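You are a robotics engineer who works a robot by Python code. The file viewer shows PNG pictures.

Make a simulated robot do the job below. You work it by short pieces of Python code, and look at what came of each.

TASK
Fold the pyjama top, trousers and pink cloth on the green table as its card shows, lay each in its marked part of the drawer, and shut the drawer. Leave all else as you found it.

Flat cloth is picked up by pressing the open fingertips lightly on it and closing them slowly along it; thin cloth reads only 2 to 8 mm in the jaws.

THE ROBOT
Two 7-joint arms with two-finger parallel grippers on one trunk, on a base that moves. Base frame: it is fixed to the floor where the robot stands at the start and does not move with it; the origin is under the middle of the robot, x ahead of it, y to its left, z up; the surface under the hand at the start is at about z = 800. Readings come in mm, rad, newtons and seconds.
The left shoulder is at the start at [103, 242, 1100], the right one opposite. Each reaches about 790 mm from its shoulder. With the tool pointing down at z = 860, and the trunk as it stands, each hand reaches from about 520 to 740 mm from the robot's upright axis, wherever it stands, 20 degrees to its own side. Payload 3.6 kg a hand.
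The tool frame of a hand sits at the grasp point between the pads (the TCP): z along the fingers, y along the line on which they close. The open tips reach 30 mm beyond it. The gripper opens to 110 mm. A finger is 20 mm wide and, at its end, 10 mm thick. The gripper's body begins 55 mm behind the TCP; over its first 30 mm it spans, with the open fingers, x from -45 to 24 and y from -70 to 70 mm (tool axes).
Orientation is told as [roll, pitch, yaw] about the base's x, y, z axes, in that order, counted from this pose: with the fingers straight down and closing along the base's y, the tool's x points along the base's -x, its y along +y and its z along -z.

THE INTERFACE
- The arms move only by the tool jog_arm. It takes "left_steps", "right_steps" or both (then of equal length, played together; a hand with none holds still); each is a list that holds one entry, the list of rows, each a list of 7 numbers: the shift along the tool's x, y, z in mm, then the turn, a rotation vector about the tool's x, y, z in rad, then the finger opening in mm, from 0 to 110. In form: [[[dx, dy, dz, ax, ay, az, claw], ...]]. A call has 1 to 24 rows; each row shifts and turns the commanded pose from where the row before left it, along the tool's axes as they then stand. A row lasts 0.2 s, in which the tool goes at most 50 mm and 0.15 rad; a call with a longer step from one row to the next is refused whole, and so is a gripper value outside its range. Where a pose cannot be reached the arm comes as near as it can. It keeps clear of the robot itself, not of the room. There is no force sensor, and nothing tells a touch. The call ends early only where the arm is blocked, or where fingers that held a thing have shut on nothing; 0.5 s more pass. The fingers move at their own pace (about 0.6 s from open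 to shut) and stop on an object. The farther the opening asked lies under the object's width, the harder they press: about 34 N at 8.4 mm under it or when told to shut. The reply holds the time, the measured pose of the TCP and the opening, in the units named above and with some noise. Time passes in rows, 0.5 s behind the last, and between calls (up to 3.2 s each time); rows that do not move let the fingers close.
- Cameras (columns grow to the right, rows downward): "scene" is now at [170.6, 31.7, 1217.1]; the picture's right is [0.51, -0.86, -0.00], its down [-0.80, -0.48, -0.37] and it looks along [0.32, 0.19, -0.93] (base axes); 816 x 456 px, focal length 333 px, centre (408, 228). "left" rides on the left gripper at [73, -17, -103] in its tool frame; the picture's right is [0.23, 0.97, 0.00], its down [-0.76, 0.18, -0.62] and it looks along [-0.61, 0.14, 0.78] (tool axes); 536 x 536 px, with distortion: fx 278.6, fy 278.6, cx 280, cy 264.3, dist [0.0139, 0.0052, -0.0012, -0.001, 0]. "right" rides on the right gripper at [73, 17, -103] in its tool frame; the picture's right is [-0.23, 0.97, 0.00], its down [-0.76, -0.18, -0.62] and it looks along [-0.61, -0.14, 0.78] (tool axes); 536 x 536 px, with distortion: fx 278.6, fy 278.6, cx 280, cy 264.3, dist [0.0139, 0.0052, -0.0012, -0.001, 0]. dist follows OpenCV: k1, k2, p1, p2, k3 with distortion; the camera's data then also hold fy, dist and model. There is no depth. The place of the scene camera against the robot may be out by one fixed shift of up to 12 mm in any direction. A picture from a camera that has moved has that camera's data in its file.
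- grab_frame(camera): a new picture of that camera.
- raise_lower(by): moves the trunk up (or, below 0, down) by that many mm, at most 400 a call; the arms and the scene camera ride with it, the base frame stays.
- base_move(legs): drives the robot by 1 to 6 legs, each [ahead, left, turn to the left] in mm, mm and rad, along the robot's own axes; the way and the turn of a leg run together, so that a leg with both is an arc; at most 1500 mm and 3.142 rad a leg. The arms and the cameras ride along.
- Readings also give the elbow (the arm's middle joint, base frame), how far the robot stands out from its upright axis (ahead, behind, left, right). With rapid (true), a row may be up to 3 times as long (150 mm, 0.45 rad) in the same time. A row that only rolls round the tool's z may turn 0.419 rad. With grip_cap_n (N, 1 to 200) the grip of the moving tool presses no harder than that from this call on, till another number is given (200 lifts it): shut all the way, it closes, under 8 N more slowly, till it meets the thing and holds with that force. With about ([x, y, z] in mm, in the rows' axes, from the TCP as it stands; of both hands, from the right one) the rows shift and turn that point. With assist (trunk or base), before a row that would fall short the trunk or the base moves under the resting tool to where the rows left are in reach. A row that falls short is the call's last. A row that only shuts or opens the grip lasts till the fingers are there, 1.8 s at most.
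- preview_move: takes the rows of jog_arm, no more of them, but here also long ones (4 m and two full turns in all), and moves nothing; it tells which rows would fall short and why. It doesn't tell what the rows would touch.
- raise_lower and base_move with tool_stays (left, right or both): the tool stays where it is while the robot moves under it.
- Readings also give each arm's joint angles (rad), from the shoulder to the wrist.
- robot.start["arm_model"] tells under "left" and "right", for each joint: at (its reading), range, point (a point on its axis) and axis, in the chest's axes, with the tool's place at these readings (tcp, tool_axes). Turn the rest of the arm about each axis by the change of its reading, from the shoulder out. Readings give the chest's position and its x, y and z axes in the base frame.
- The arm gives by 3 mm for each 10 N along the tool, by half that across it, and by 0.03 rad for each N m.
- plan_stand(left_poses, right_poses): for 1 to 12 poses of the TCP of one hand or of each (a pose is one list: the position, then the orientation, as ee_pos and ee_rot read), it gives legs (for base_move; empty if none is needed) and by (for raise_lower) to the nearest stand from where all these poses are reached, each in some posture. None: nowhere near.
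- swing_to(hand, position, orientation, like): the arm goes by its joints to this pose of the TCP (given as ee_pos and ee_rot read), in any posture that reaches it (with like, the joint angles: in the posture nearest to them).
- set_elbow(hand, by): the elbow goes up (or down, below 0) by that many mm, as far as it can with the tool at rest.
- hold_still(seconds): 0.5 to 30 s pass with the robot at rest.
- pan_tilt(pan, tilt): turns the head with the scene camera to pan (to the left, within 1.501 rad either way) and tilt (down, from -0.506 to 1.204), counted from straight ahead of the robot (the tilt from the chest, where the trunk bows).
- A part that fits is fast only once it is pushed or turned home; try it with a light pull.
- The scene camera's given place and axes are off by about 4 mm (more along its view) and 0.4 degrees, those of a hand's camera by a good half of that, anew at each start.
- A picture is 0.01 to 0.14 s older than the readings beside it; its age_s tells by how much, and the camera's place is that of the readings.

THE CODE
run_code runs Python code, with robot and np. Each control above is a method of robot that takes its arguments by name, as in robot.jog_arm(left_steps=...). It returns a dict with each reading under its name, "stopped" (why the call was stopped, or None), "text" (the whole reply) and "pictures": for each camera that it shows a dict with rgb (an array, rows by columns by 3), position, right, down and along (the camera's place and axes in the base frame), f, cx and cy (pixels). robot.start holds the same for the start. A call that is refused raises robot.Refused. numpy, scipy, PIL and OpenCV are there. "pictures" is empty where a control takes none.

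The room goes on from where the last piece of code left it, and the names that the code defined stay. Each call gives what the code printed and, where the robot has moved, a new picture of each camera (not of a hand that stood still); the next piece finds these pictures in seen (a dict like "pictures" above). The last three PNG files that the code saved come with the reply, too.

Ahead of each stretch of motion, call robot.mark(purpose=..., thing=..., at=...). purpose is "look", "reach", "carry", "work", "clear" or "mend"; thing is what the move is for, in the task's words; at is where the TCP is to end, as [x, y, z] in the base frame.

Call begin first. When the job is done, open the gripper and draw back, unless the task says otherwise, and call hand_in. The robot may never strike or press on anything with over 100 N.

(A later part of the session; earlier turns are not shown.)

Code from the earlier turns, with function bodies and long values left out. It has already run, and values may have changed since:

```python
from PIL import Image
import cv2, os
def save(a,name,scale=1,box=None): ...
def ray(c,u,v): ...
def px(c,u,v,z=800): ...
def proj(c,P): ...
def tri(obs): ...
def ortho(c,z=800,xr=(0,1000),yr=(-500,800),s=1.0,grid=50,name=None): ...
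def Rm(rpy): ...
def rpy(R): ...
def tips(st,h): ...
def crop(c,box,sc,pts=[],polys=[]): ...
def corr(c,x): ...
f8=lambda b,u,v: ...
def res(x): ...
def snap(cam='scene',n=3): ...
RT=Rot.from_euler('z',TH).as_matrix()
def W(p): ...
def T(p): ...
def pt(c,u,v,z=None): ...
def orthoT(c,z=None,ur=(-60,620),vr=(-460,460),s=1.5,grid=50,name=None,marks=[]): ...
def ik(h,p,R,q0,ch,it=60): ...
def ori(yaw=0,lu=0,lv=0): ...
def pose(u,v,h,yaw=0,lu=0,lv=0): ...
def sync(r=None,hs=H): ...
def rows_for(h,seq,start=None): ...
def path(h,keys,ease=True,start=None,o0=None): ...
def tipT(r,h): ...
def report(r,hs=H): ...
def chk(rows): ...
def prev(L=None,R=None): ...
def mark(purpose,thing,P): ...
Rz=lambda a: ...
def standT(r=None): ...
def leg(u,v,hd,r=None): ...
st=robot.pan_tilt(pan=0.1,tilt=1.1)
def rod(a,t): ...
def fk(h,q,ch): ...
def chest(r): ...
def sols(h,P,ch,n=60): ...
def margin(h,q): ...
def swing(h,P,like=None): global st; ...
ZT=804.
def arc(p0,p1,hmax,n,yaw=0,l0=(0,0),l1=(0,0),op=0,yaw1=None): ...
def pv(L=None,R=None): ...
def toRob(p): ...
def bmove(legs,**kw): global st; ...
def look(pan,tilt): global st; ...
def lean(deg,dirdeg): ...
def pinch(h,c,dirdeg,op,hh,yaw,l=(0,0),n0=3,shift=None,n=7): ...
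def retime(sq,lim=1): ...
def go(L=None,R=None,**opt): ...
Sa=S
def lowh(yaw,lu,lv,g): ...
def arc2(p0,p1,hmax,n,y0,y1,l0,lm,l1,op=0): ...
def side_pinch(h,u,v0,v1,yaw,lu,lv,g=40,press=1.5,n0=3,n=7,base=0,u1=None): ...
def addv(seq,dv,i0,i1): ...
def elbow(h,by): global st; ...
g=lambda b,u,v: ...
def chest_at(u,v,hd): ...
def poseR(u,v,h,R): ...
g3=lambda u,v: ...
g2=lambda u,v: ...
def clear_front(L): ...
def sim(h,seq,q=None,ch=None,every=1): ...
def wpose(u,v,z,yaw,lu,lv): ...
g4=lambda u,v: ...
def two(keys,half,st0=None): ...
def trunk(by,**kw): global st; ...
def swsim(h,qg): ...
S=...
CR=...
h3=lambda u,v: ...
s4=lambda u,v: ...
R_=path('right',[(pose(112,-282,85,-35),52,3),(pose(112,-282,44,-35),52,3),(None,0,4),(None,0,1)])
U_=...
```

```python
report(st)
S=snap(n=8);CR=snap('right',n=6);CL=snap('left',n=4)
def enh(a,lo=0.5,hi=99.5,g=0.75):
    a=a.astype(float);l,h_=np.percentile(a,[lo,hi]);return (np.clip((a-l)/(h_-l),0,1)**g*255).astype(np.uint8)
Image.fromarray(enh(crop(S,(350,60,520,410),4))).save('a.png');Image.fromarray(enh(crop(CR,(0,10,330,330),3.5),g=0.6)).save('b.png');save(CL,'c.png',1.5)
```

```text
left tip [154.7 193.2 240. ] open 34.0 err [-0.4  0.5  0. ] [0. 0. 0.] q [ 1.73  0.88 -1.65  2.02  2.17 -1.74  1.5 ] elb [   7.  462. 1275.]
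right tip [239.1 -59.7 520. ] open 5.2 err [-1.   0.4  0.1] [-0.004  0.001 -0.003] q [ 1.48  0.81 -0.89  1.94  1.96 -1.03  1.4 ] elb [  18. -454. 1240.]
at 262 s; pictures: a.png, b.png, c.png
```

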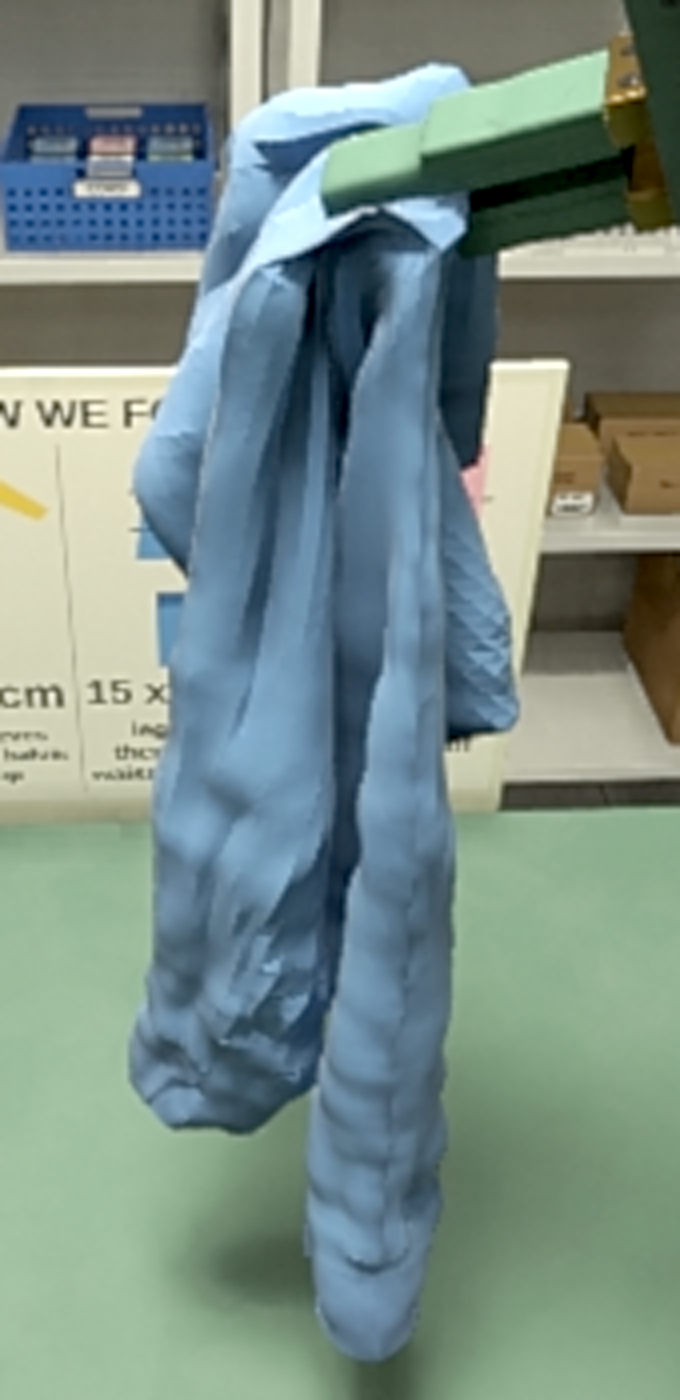

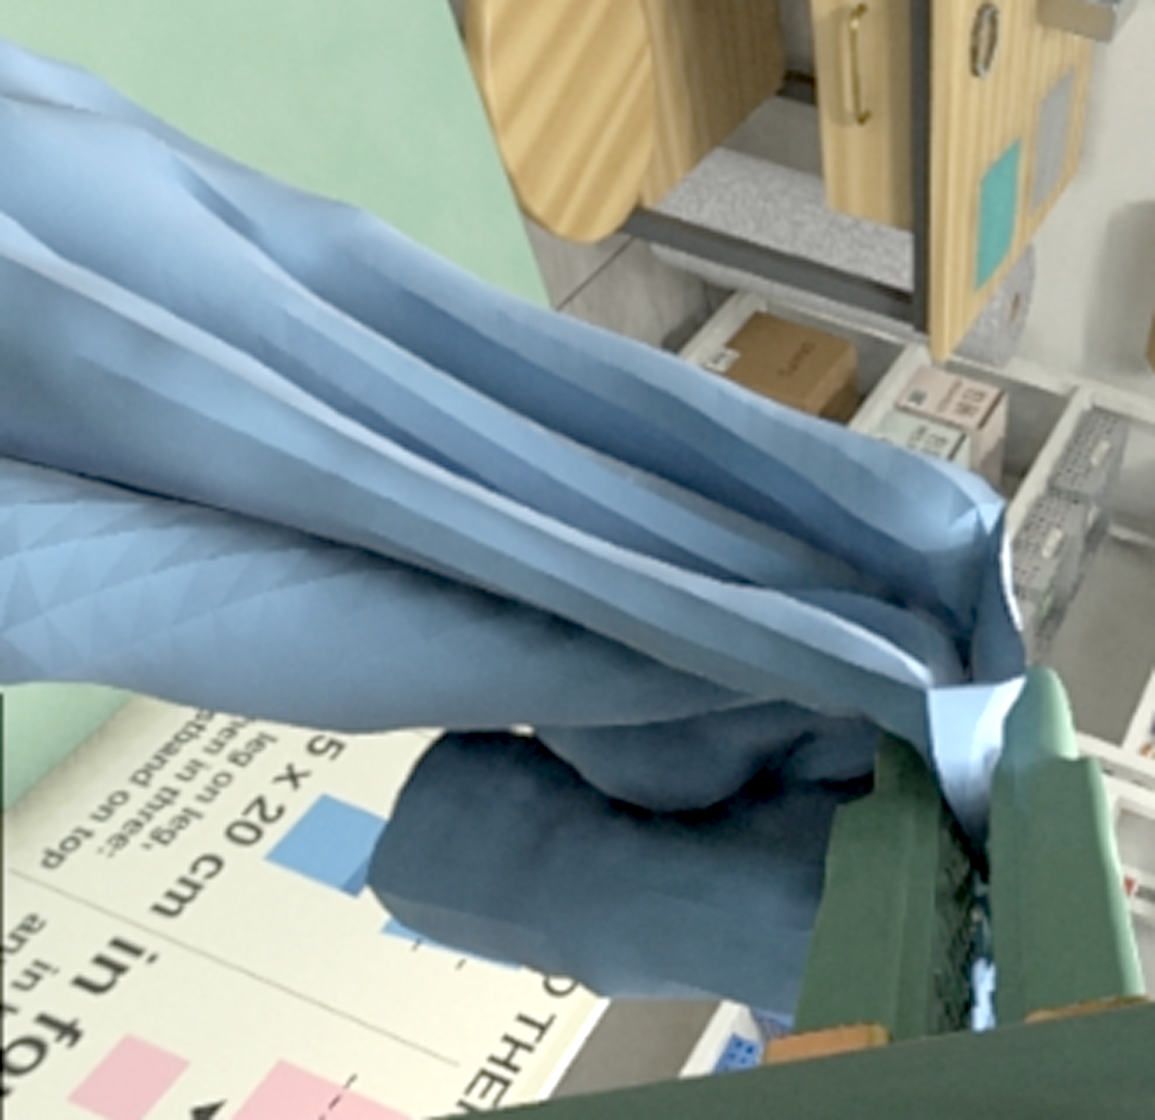

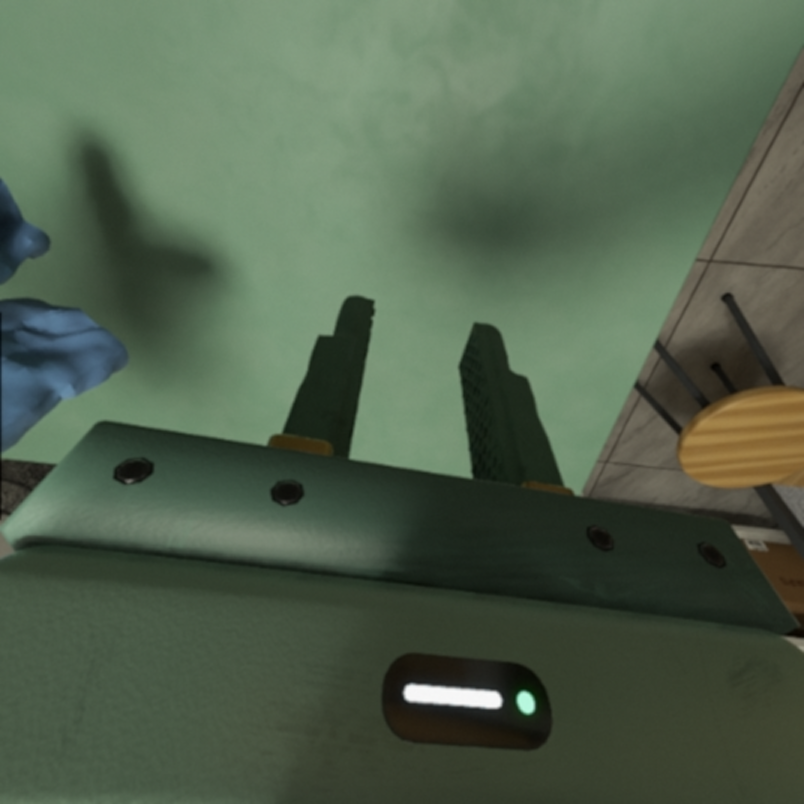

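```python
for a_,b_ in(((442,399),(32,161)),((400,342),(85,238)),((384,330),(85,238))):
    p,e=tri([(S,*a_),(CL,*b_)]);print((T(p)-[0,0,ZT]).round(),e)
orthoT(CL,z=804,ur=(100,420),vr=(-200,200),s=2,name='a.png')
print(T(S['position']).round())
```

```text
[178. -86.  77.] [array([  0. , -13.8]), array([ -0.6, -20.2])]
[240. -16. 136.] [array([-0.5, -8.1]), array([ -0.1, -12.7])]
[229.   9. 167.] [array([-0. , -1.9]), array([ 0.2, -3.2])]
[-115.  -13. 1424.]
at 262 s; pictures: a.png
```

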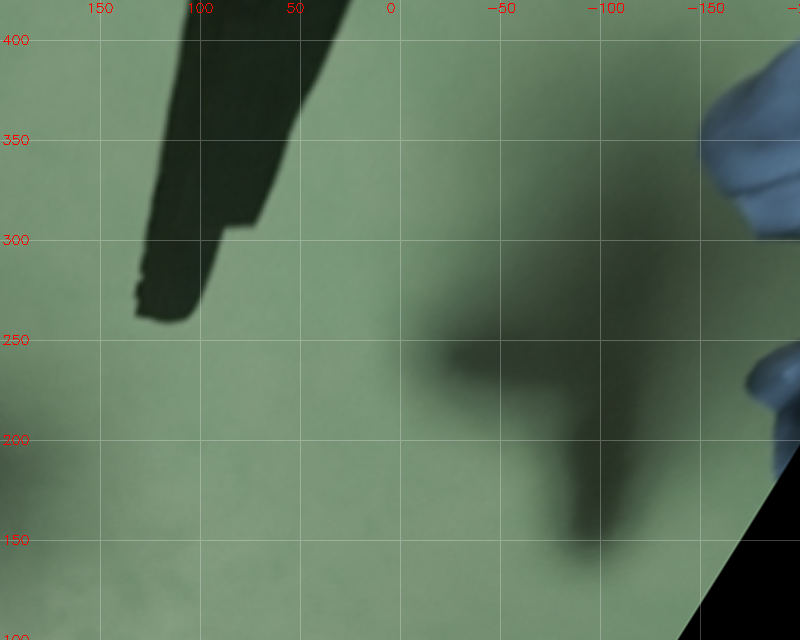

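```python
L=path('left',[(pose(195,160,215,-50,0,42),50,7),(pose(228,105,185,-90,0,80),56,7)])
if pv(L):
    mark("reach","trousers, waistband corner",L[-1][0]);go(L=L)
    CL=snap('left',n=6);S=snap(n=6)
    Image.fromarray(enh(crop(CL,(0,0,536,380),2.6),g=0.7)).save('a.png')
```

```text
left tip [226.6 105.2 185.3] open 54.0 err [-1.4  0.2  0.3] [-0.001 -0.003  0.002] q [ 0.72  0.66 -0.77  1.35  2.67 -1.36 -1.18] elb [ -45.  417. 1065.]
["left joints allow a turn about the tool's z of: [2.793, -4.363]"]
at 266 s; pictures: scene, left, a.png
```

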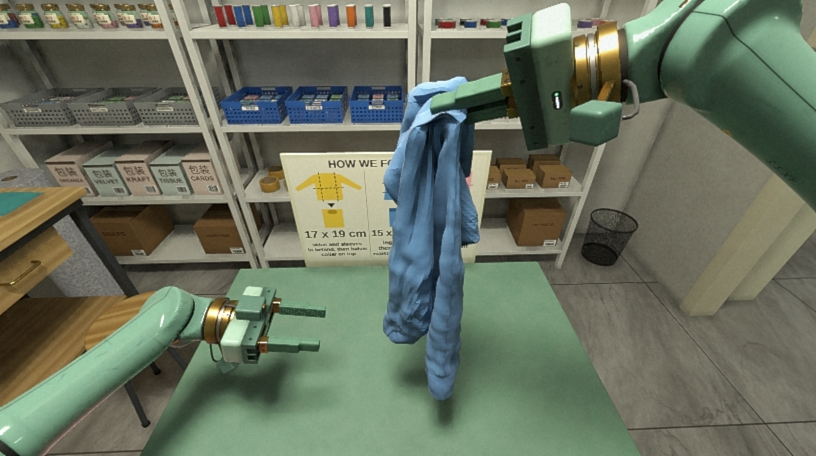

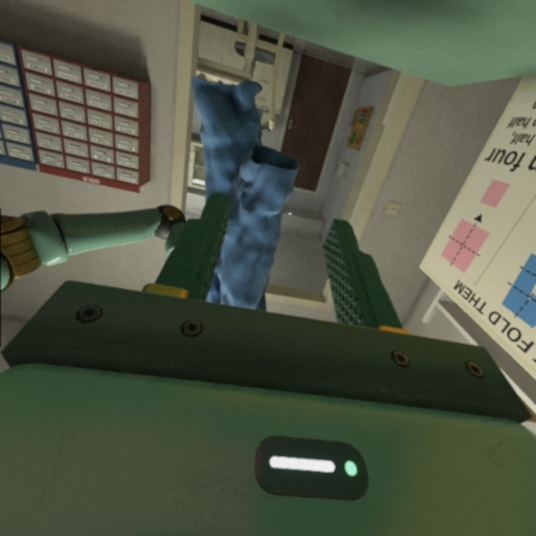

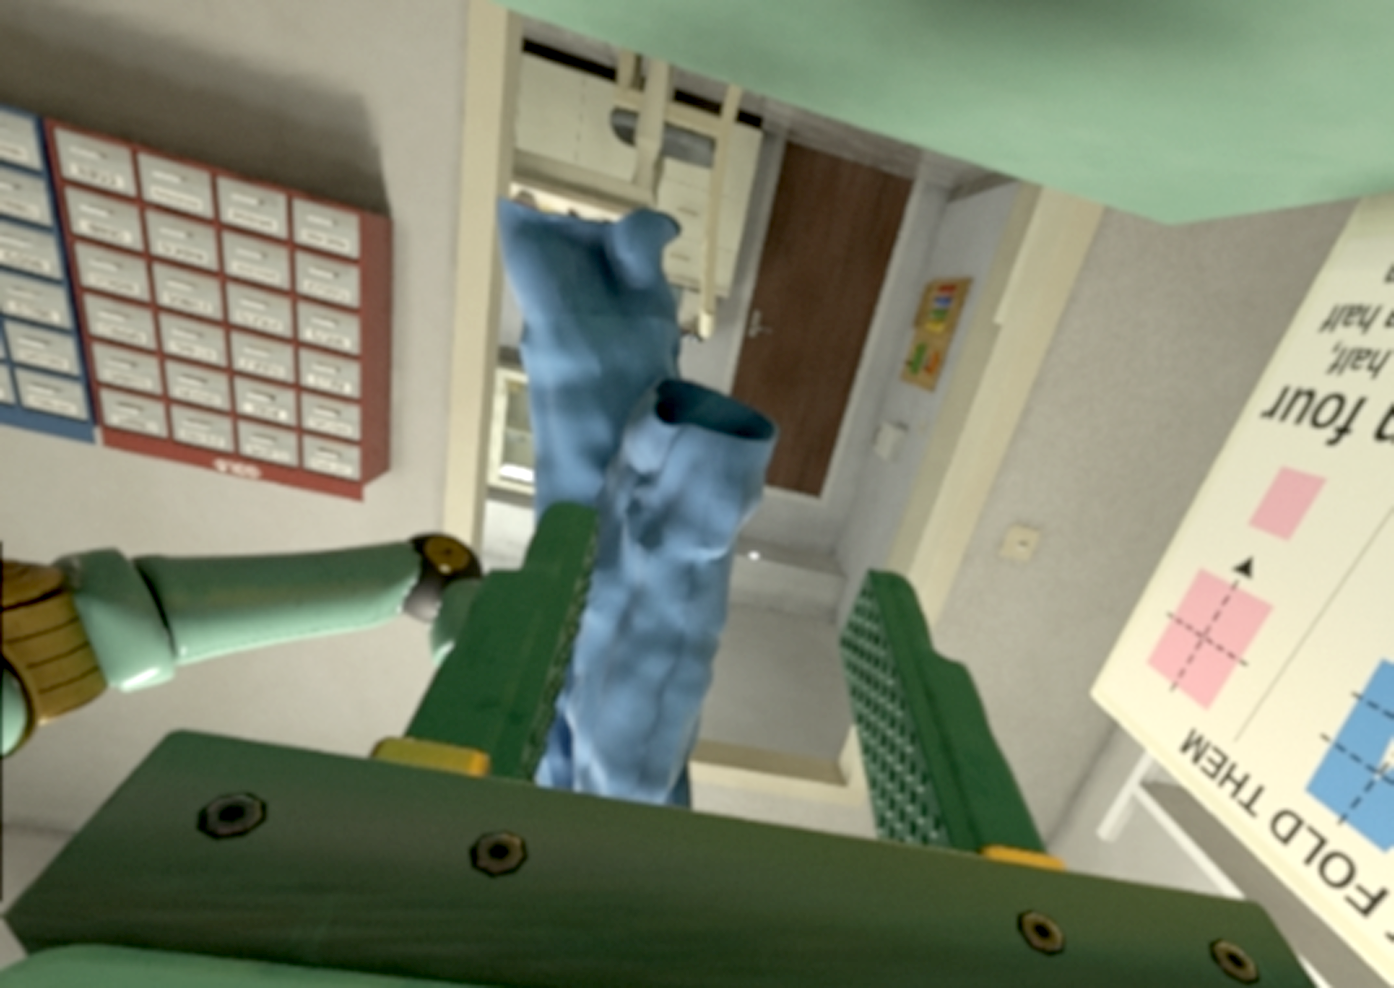

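```python
R_=path('right',[(pose(150,-60,545,62,*lean(72,307)),0,10)])
L=path('left',[(pose(150,150,340,-90,0,80),56,10)])
if pv(L,R_):
    mark("reach","trousers, waistband",L[-1][0]);go(L=L,R=R_)
    CL=snap('left',n=6);S=snap(n=6);CR=snap('right',n=4)
    Image.fromarray(enh(np.ascontiguousarray(crop(CL,(120,0,420,330),3.5)[::-1,::-1]),g=0.7)).save('a.png')
    Image.fromarray(enh(crop(S,(320,40,580,456),3))).save('b.png')
```

```text
right hand would fall short: row 9, 10 (row 9: joint 5 at its end (1 is at the shoulder); short by 7.0 mm and 0.105 rad; another posture of the arm reaches the last pose; with assist the robot looks for a place from which the rows are in reach)
at 266 s; pictures: scene
```

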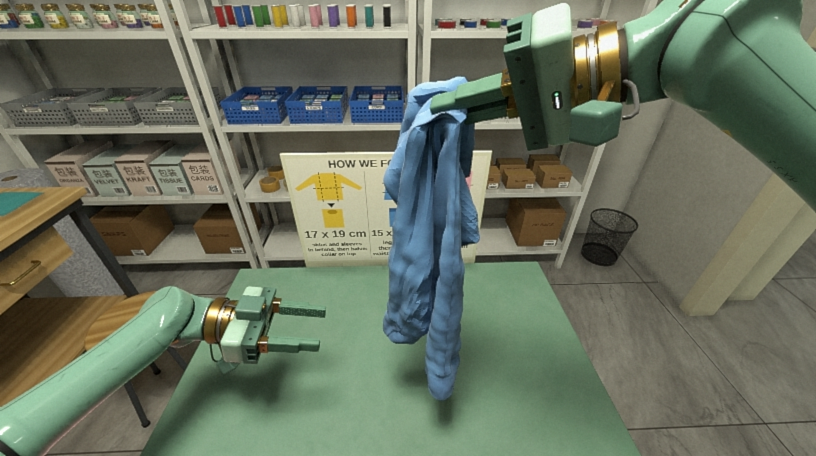

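```python
for ld,dr,yw in((62,290,70),(55,280,70),(65,285,55)):
    R_=path('right',[(pose(150,-60,545,yw,*lean(ld,dr)),0,10)])
    if pv(L,R_):
        print(ld,dr,yw)
        mark("reach","trousers, waistband",L[-1][0]);go(L=L,R=R_)
        CL=snap('left',n=6);S=snap(n=6);CR=snap('right',n=4)
        Image.fromarray(enh(np.ascontiguousarray(crop(CL,(120,0,420,330),3.5)[::-1,::-1]),g=0.7)).save('a.png')
        Image.fromarray(enh(crop(S,(320,40,580,456),3))).save('b.png');break
```

```text
62 290 70
left tip [149.1 150.7 340.5] open 54.0 err [-0.9  0.6  0.7] [ 0.007  0.001 -0.001] q [ 0.67  1.05 -0.56  1.93  2.75 -1.23 -0.87] elb [-101.  504. 1134.]
right tip [149.3 -59.4 544.8] open 4.8 err [-0.6  0.7 -0.2] [-0.     0.001  0.002] q [ 1.52  0.51 -0.65  1.56  2.87 -1.97  0.73] elb [  70. -379. 1243.]
["left joints allow a turn about the tool's z of: [3.491, -4.014]", "right joints allow a turn about the tool's z of: [2.269, -4.189]"]
at 270 s; pictures: scene, right, left, a.png, b.png
```

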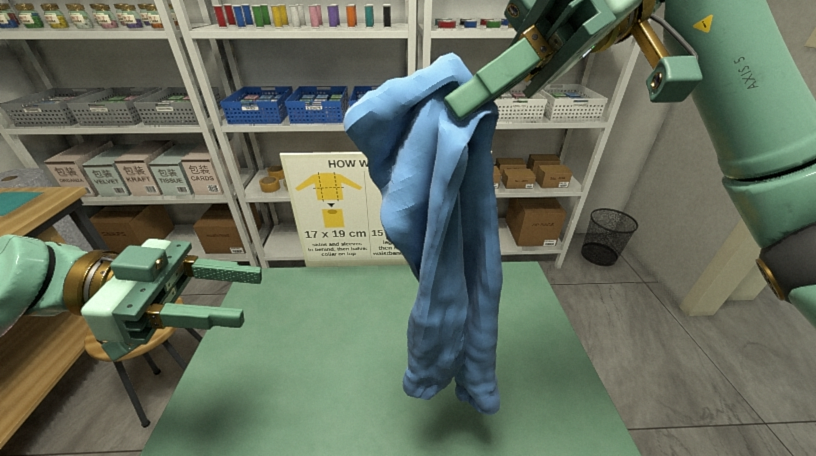

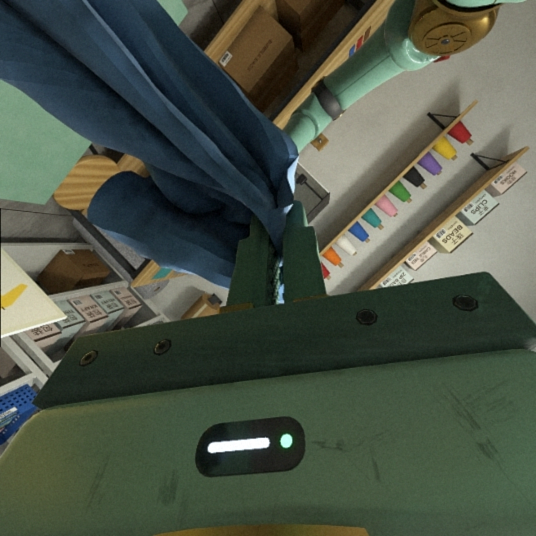

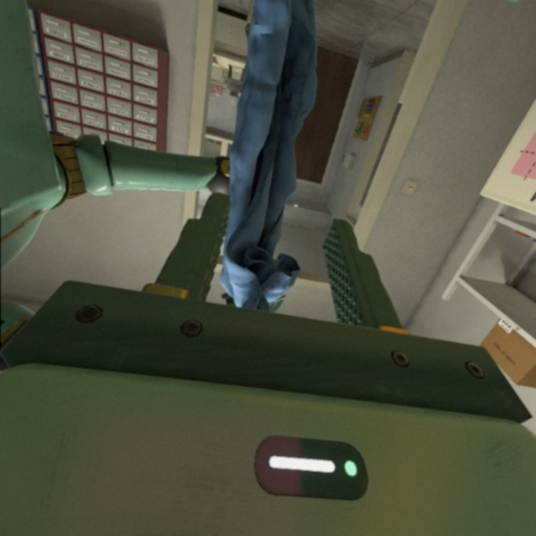

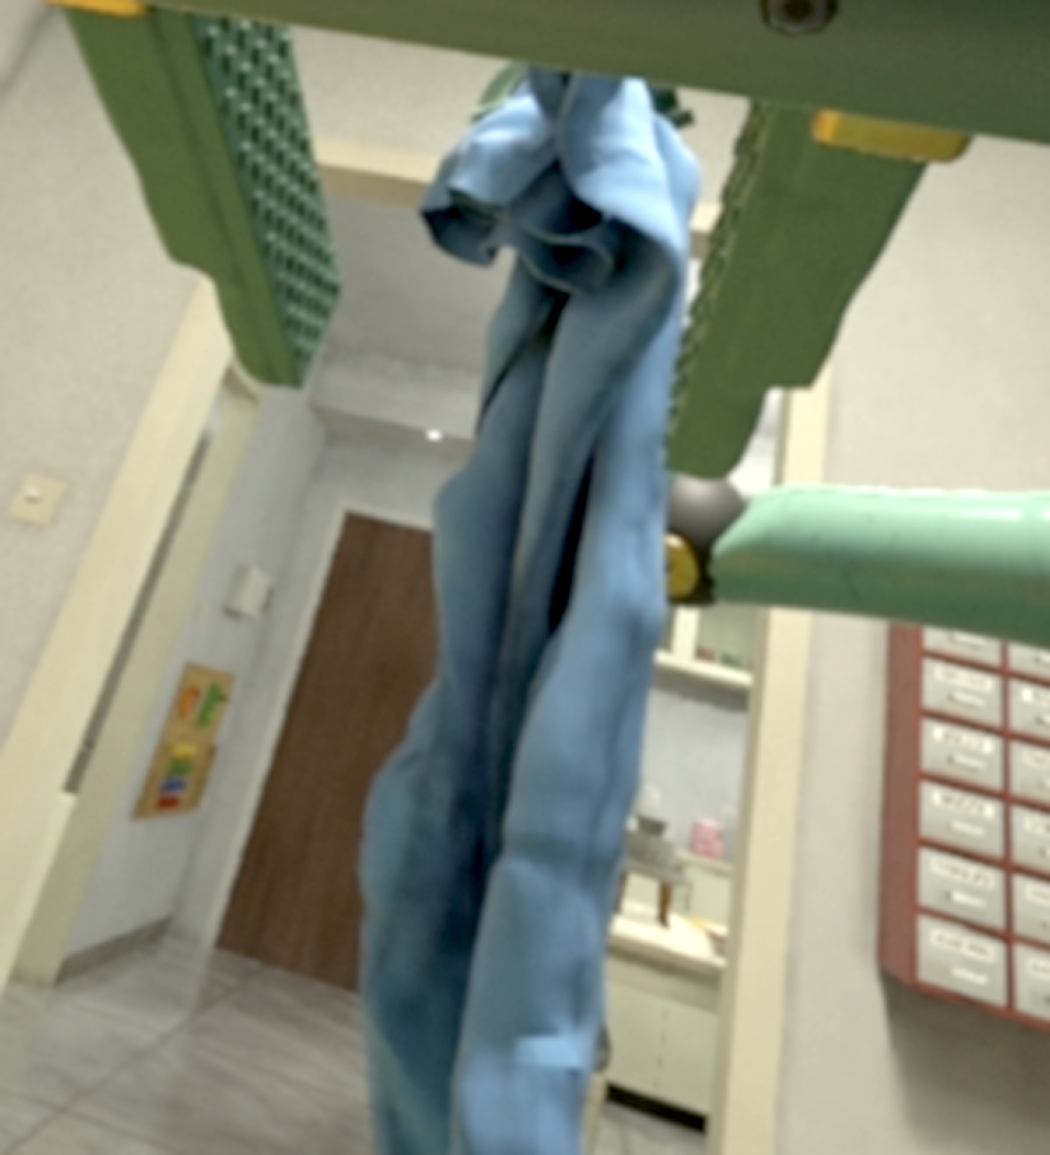

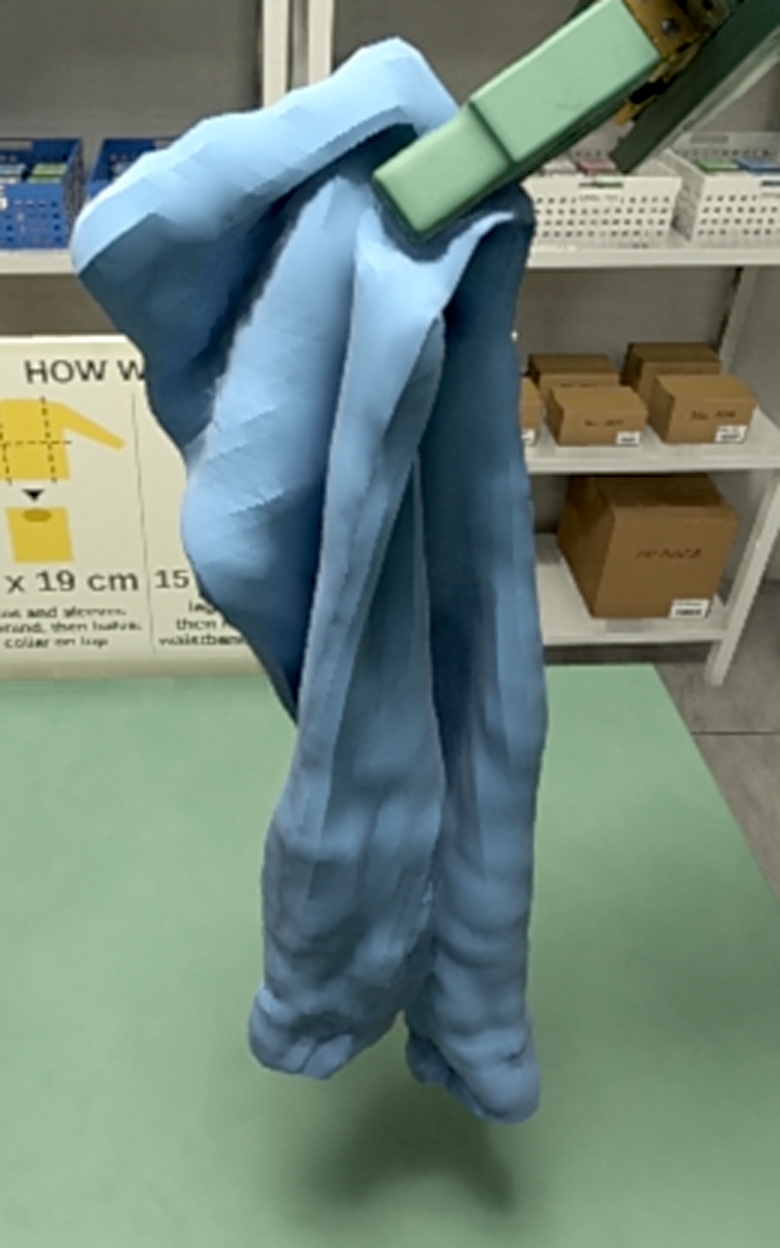

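```python
def epi(cA,uv,cB,box,sc,img=None,d=(80,600)):
    o=np.array(cA['position']);r=ray(cA,*uv);r/=np.linalg.norm(r)
    a=crop(cB,box,sc) if img is None else img
    ds=np.arange(d[0],d[1],10);q=(proj(cB,o+np.outer(ds,r))+.5-np.array(box[:2]))*sc
    cv2.polylines(a,[np.round(q).astype(np.int32)],False,(255,0,0),1)
    for dd,qq in zip(ds,q):
        if dd%20==0: cv2.circle(a,tuple(np.round(qq).astype(int)),2,(255,255,0),-1);cv2.putText(a,str(dd),tuple(np.round(qq).astype(int)+4),0,0.35,(255,255,0),1)
    return a
def along(c,uv,d): r=ray(c,*uv);return (T(np.array(c['position'])+r/np.linalg.norm(r)*d)-[0,0,ZT]).round()
CL=snap('left',n=10)
Image.fromarray(enh(crop(CL,(210,220,320,320),10),g=0.7)).save('a.png')
im=None
for uv in((299,270),(291,281),(258,247),(246,266),(279,254)): im=epi(CL,uv,S,(320,40,520,260),5,im,(180,420))
Image.fromarray(im).save('b.png')
```

```text
at 270 s; pictures: a.png, b.png
```

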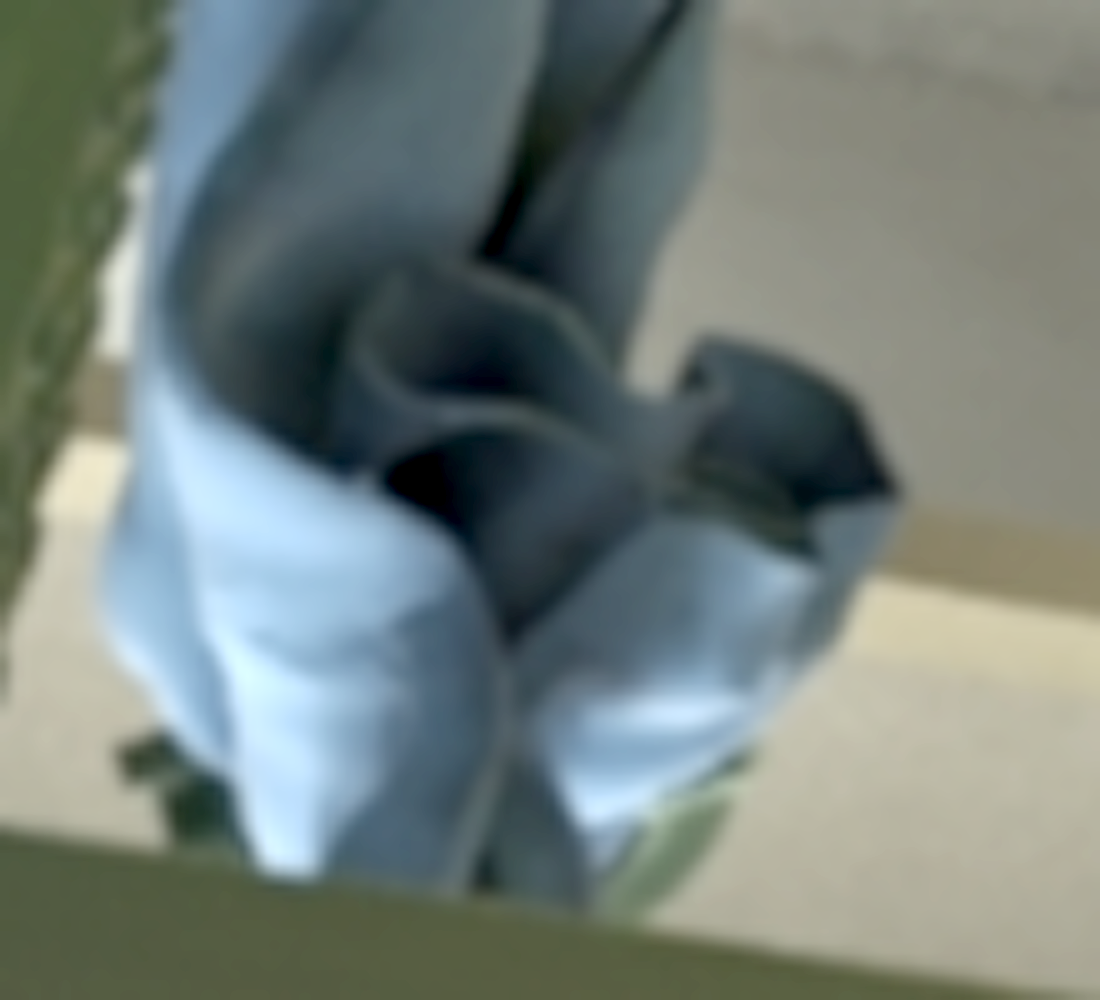

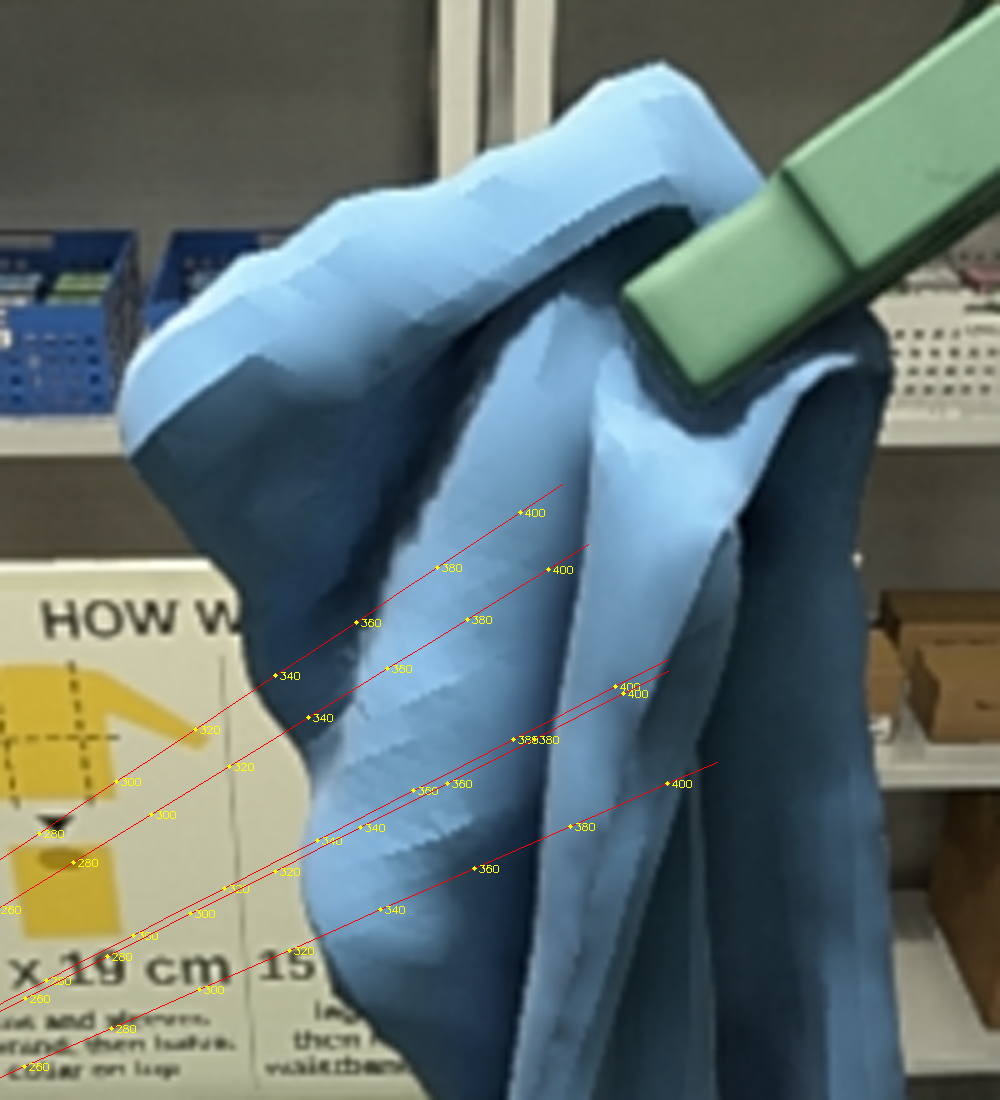

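```python
print(along(CL,(299,270),333),along(CL,(258,247),345),along(CL,(246,266),325))
CLa=CL
L=path('left',[(pose(195,85,450,-90,-12,82),56,6)])
if pv(L):
    go(L=L);CL=snap('left',n=10);S=snap(n=6)
    Image.fromarray(enh(np.ascontiguousarray(crop(CL,(120,20,420,330),3.5)[::-1,::-1]),g=0.7)).save('a.png')
```

```text
[202.   7. 445.] [150. -18. 437.] [139.  11. 451.]
left tip [194.5  85.1 450.4] open 54.0 err [-0.5  0.1  0.4] [-0.002  0.001 -0.   ] q [ 1.    0.88 -0.63  1.97  2.42 -1.   -0.6 ] elb [ -32.  470. 1149.]
["left joints allow a turn about the tool's z of: [3.491, -4.014]"]
at 273 s; pictures: scene, left, a.png
```

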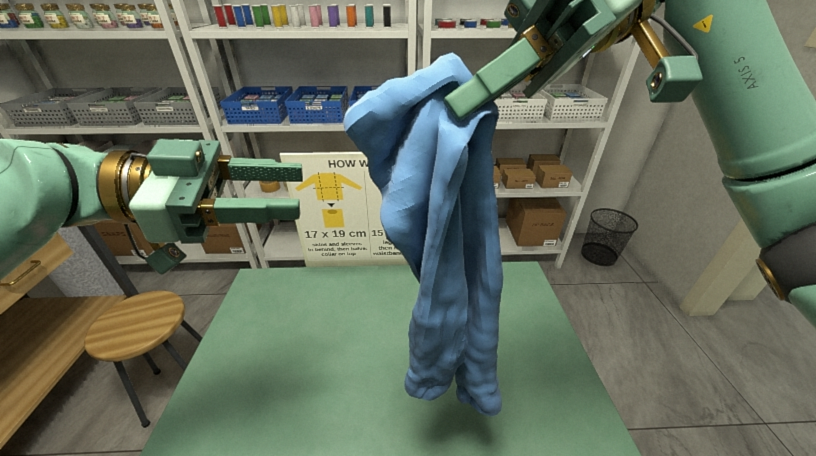

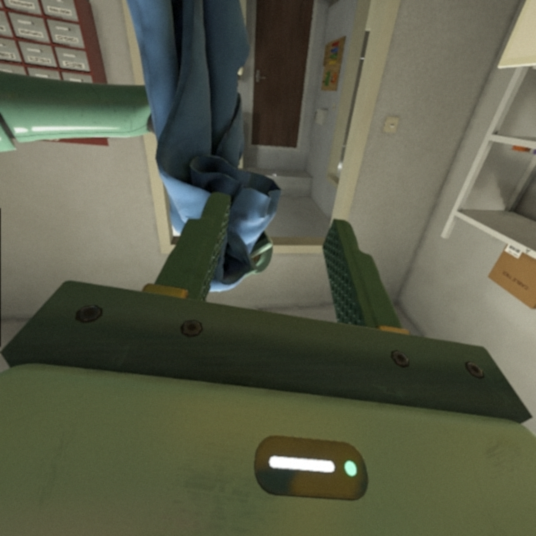

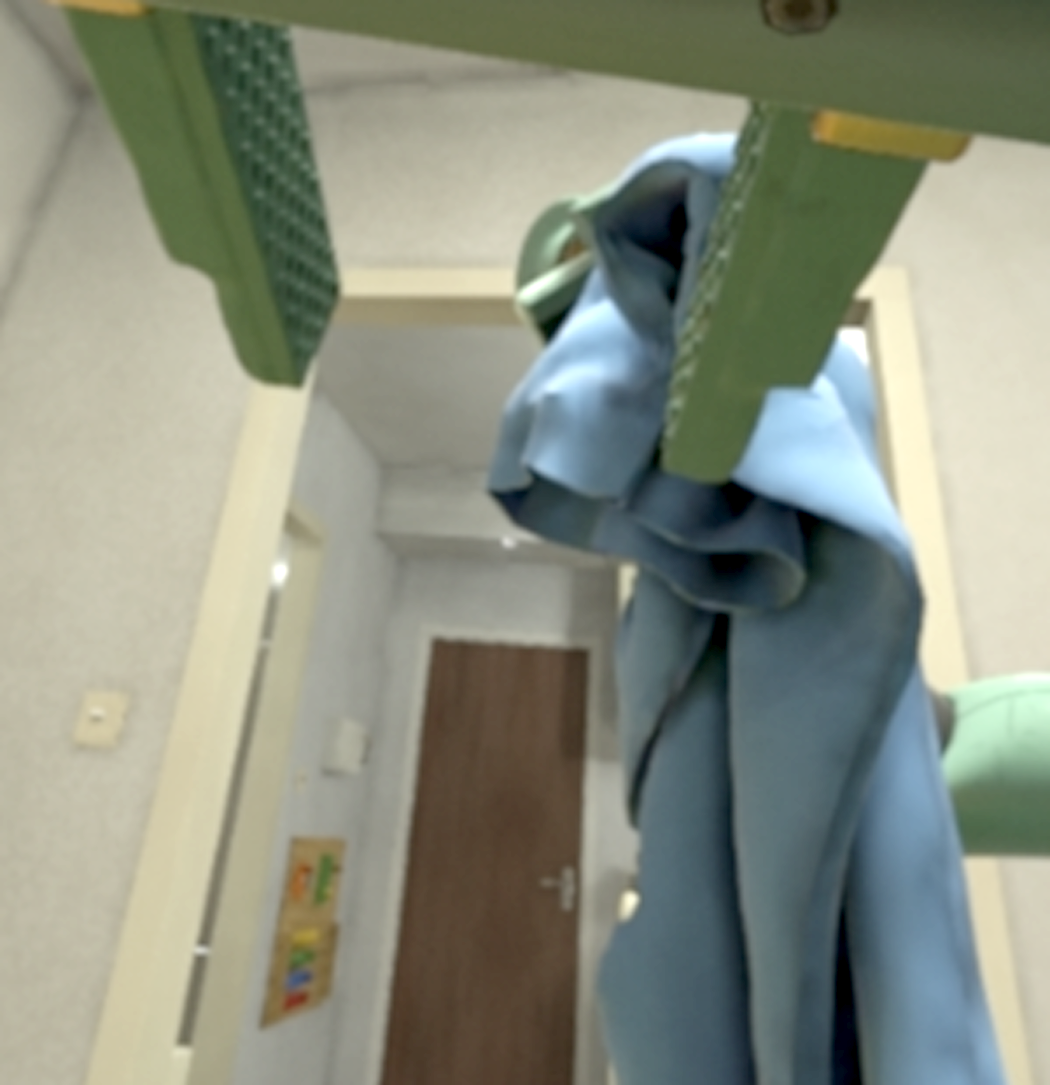

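```python
for a_,b_ in(((299.5,269),(279.5,189.5)),((245,254),(190.5,165.5)),((291,276),(269,197)),((255,246),(205,155.5))):
    p,e=tri([(CLa,*a_),(CL,*b_)]);print((T(p)-[0,0,ZT]).round(),e)
CR=snap('right',n=10);S=snap(n=12)
a=crop(CR,(0,0,330,320),3.5).astype(float);Image.fromarray((np.clip(a/110,0,1)**0.8*255).astype(np.uint8)).save('a.png')
a=crop(S,(390,250,520,425),7).astype(float)[...,2];Image.fromarray((np.clip((a-50)/130,0,1)*255).astype(np.uint8)).save('b.png')
a=crop(CL,(120,0,320,300),4).astype(float)[::-1,::-1];Image.fromarray((np.clip((a-10)/150,0,1)**0.7*255).astype(np.uint8)).save('c.png')
```

```text
[217. -55. 477.] [array([0., 0.]), array([-0.1,  0. ])]
[136. -15. 448.] [array([ 0.3, -0.1]), array([-0.5,  0.3])]
[203. -32. 477.] [array([ 0.3, -0. ]), array([-0.4,  0.1])]
[147. -33. 444.] [array([ 0., -0.]), array([-0.1,  0.1])]
at 273 s; pictures: a.png, b.png, c.png
```

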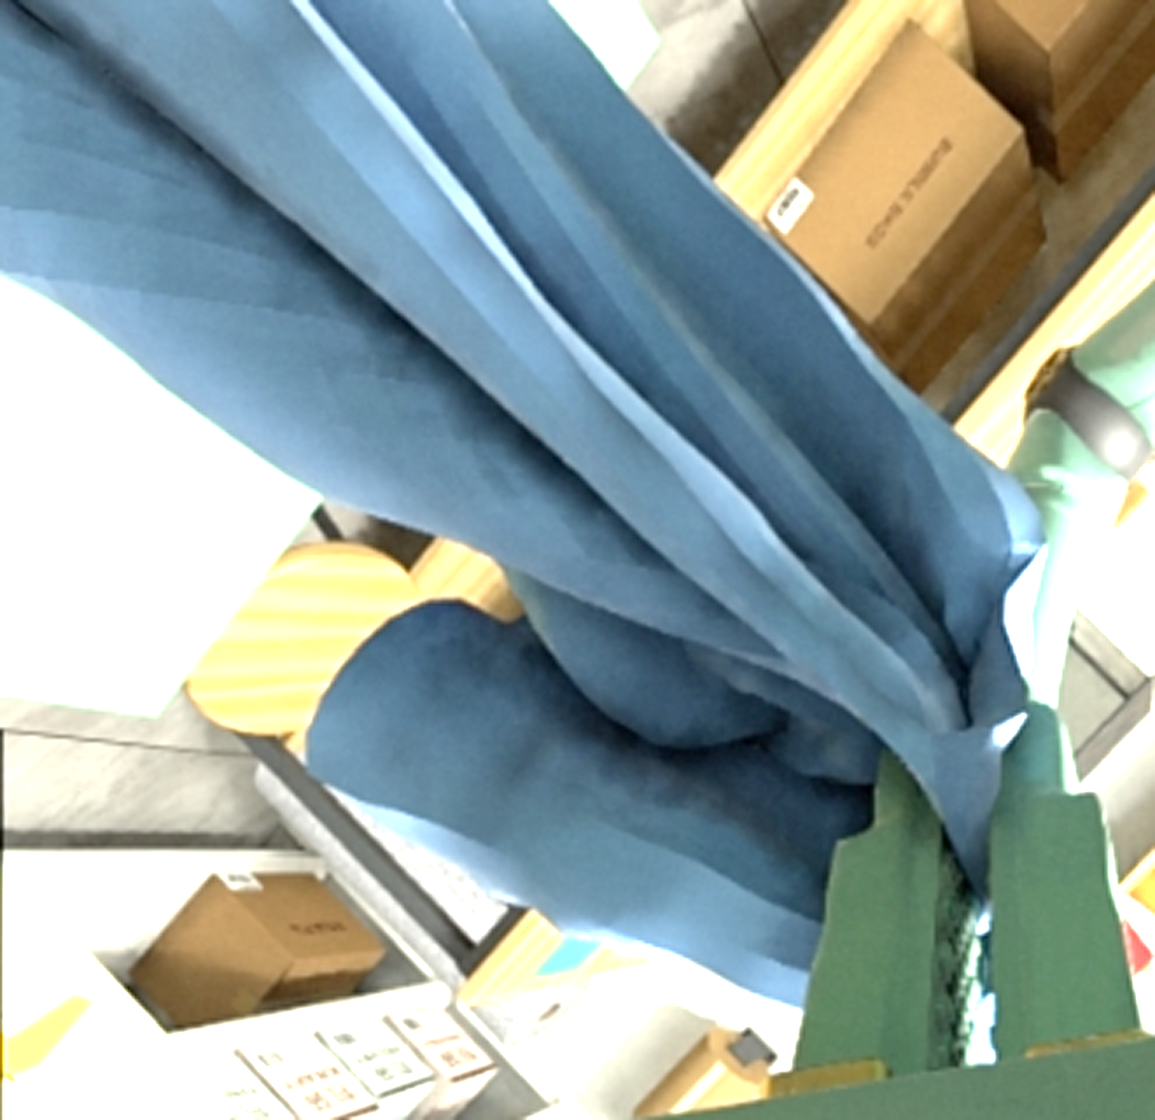

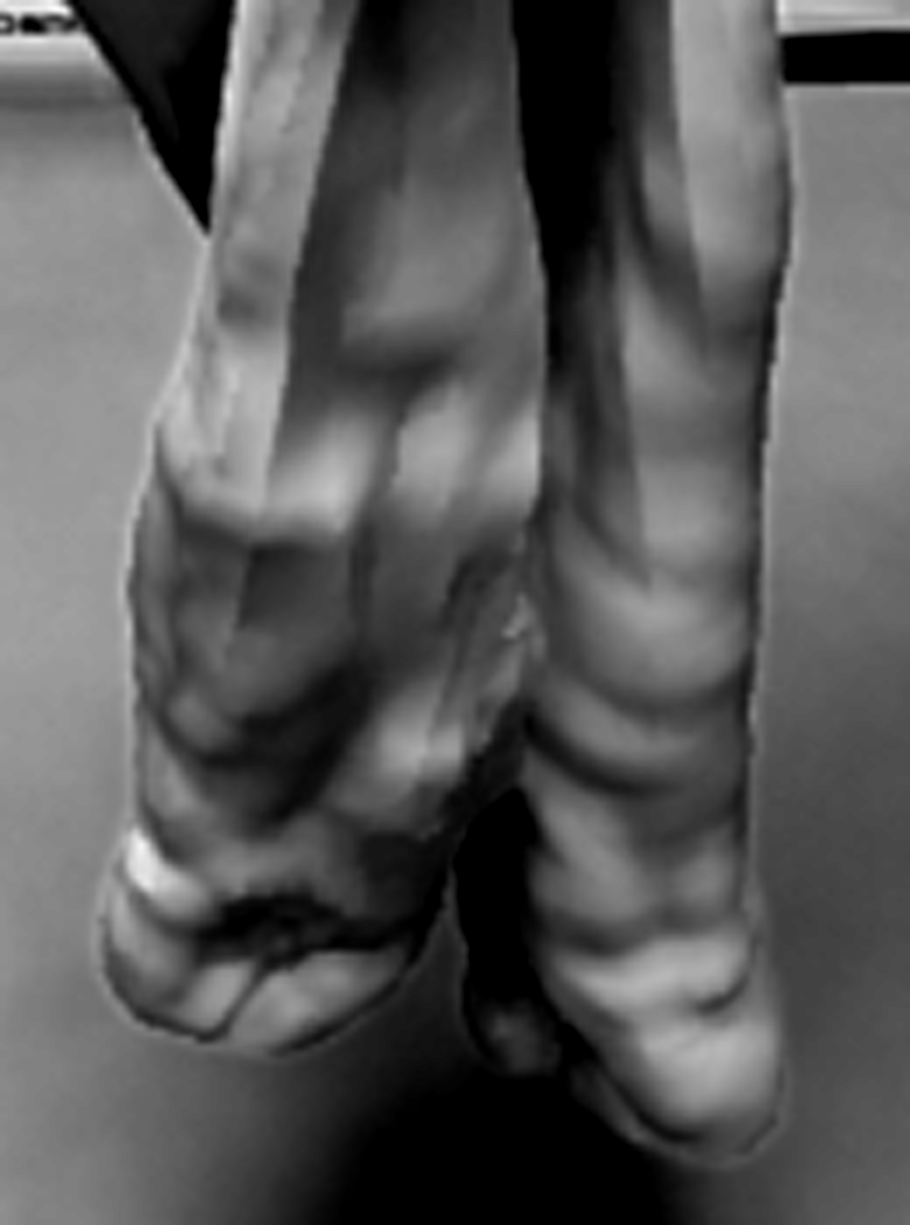

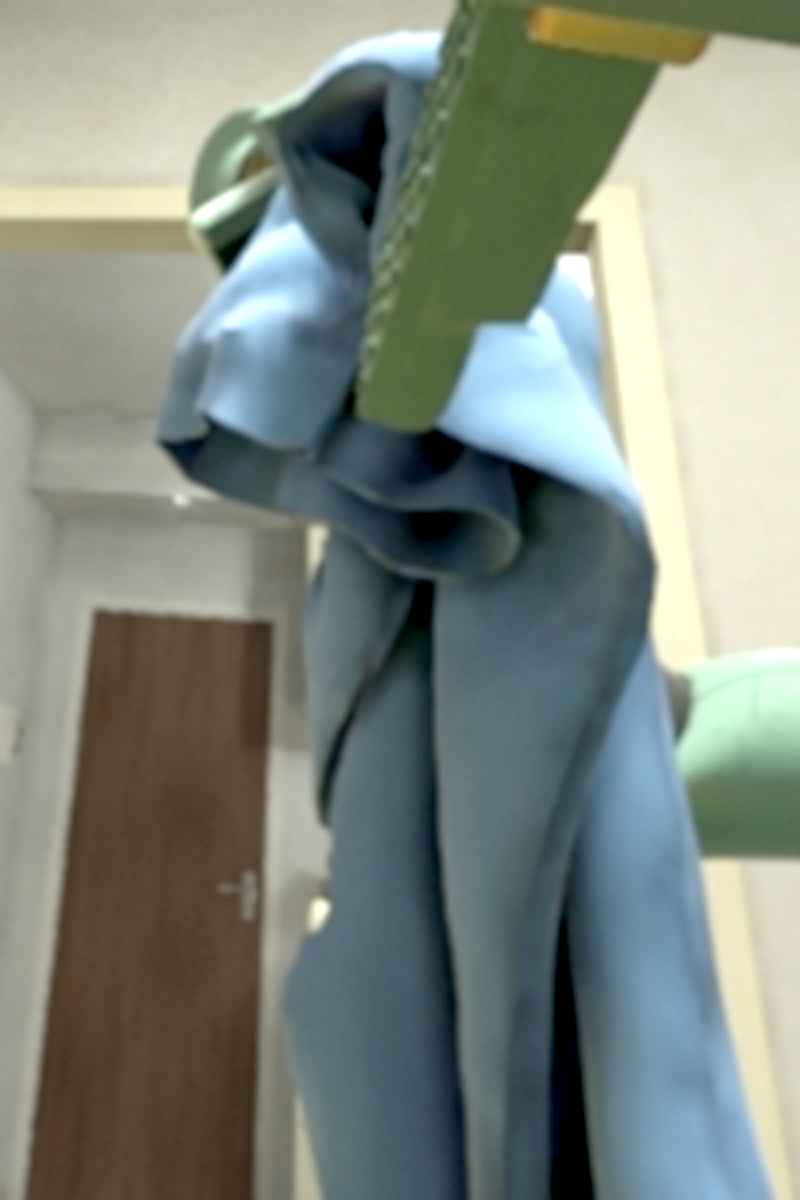

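```python
def frame(z,y):
    z=np.array(z,float);z/=np.linalg.norm(z);y=np.array(y,float);y-=z*(y@z);y/=np.linalg.norm(y);return RT@np.array([np.cross(y,z),y,z]).T
zt=np.array([0,-0.72,0.69]);Rg=frame(zt,(0.55,0.58,0.6));gp=np.array([209,-48,474.])
L=path('left',[(poseR(*(gp-40*zt+[4,0,0]),Rg),54,11)])
if pv(L+[(poseR(*(gp+22*zt),Rg),54)]):
    mark("reach","trousers, waistband corner",poseR(*(gp+22*zt),Rg));go(L=L);CLb=CL;CL=snap('left',n=10);S=snap(n=6)
    Image.fromarray(enh(crop(CL,(100,40,440,330),3.5),g=0.7)).save('a.png')
```

```text
left tip [212.4 -19.  446.8] open 54.0 err [-0.6  0.1  0.4] [-0.004  0.    -0.002] q [ 0.55 -0.08 -0.24  1.57  2.62 -1.26 -2.03] elb [-49. 210. 995.]
["left joints allow a turn about the tool's z of: [0.698, -5.236]"]
at 276 s; pictures: scene, left, a.png
```

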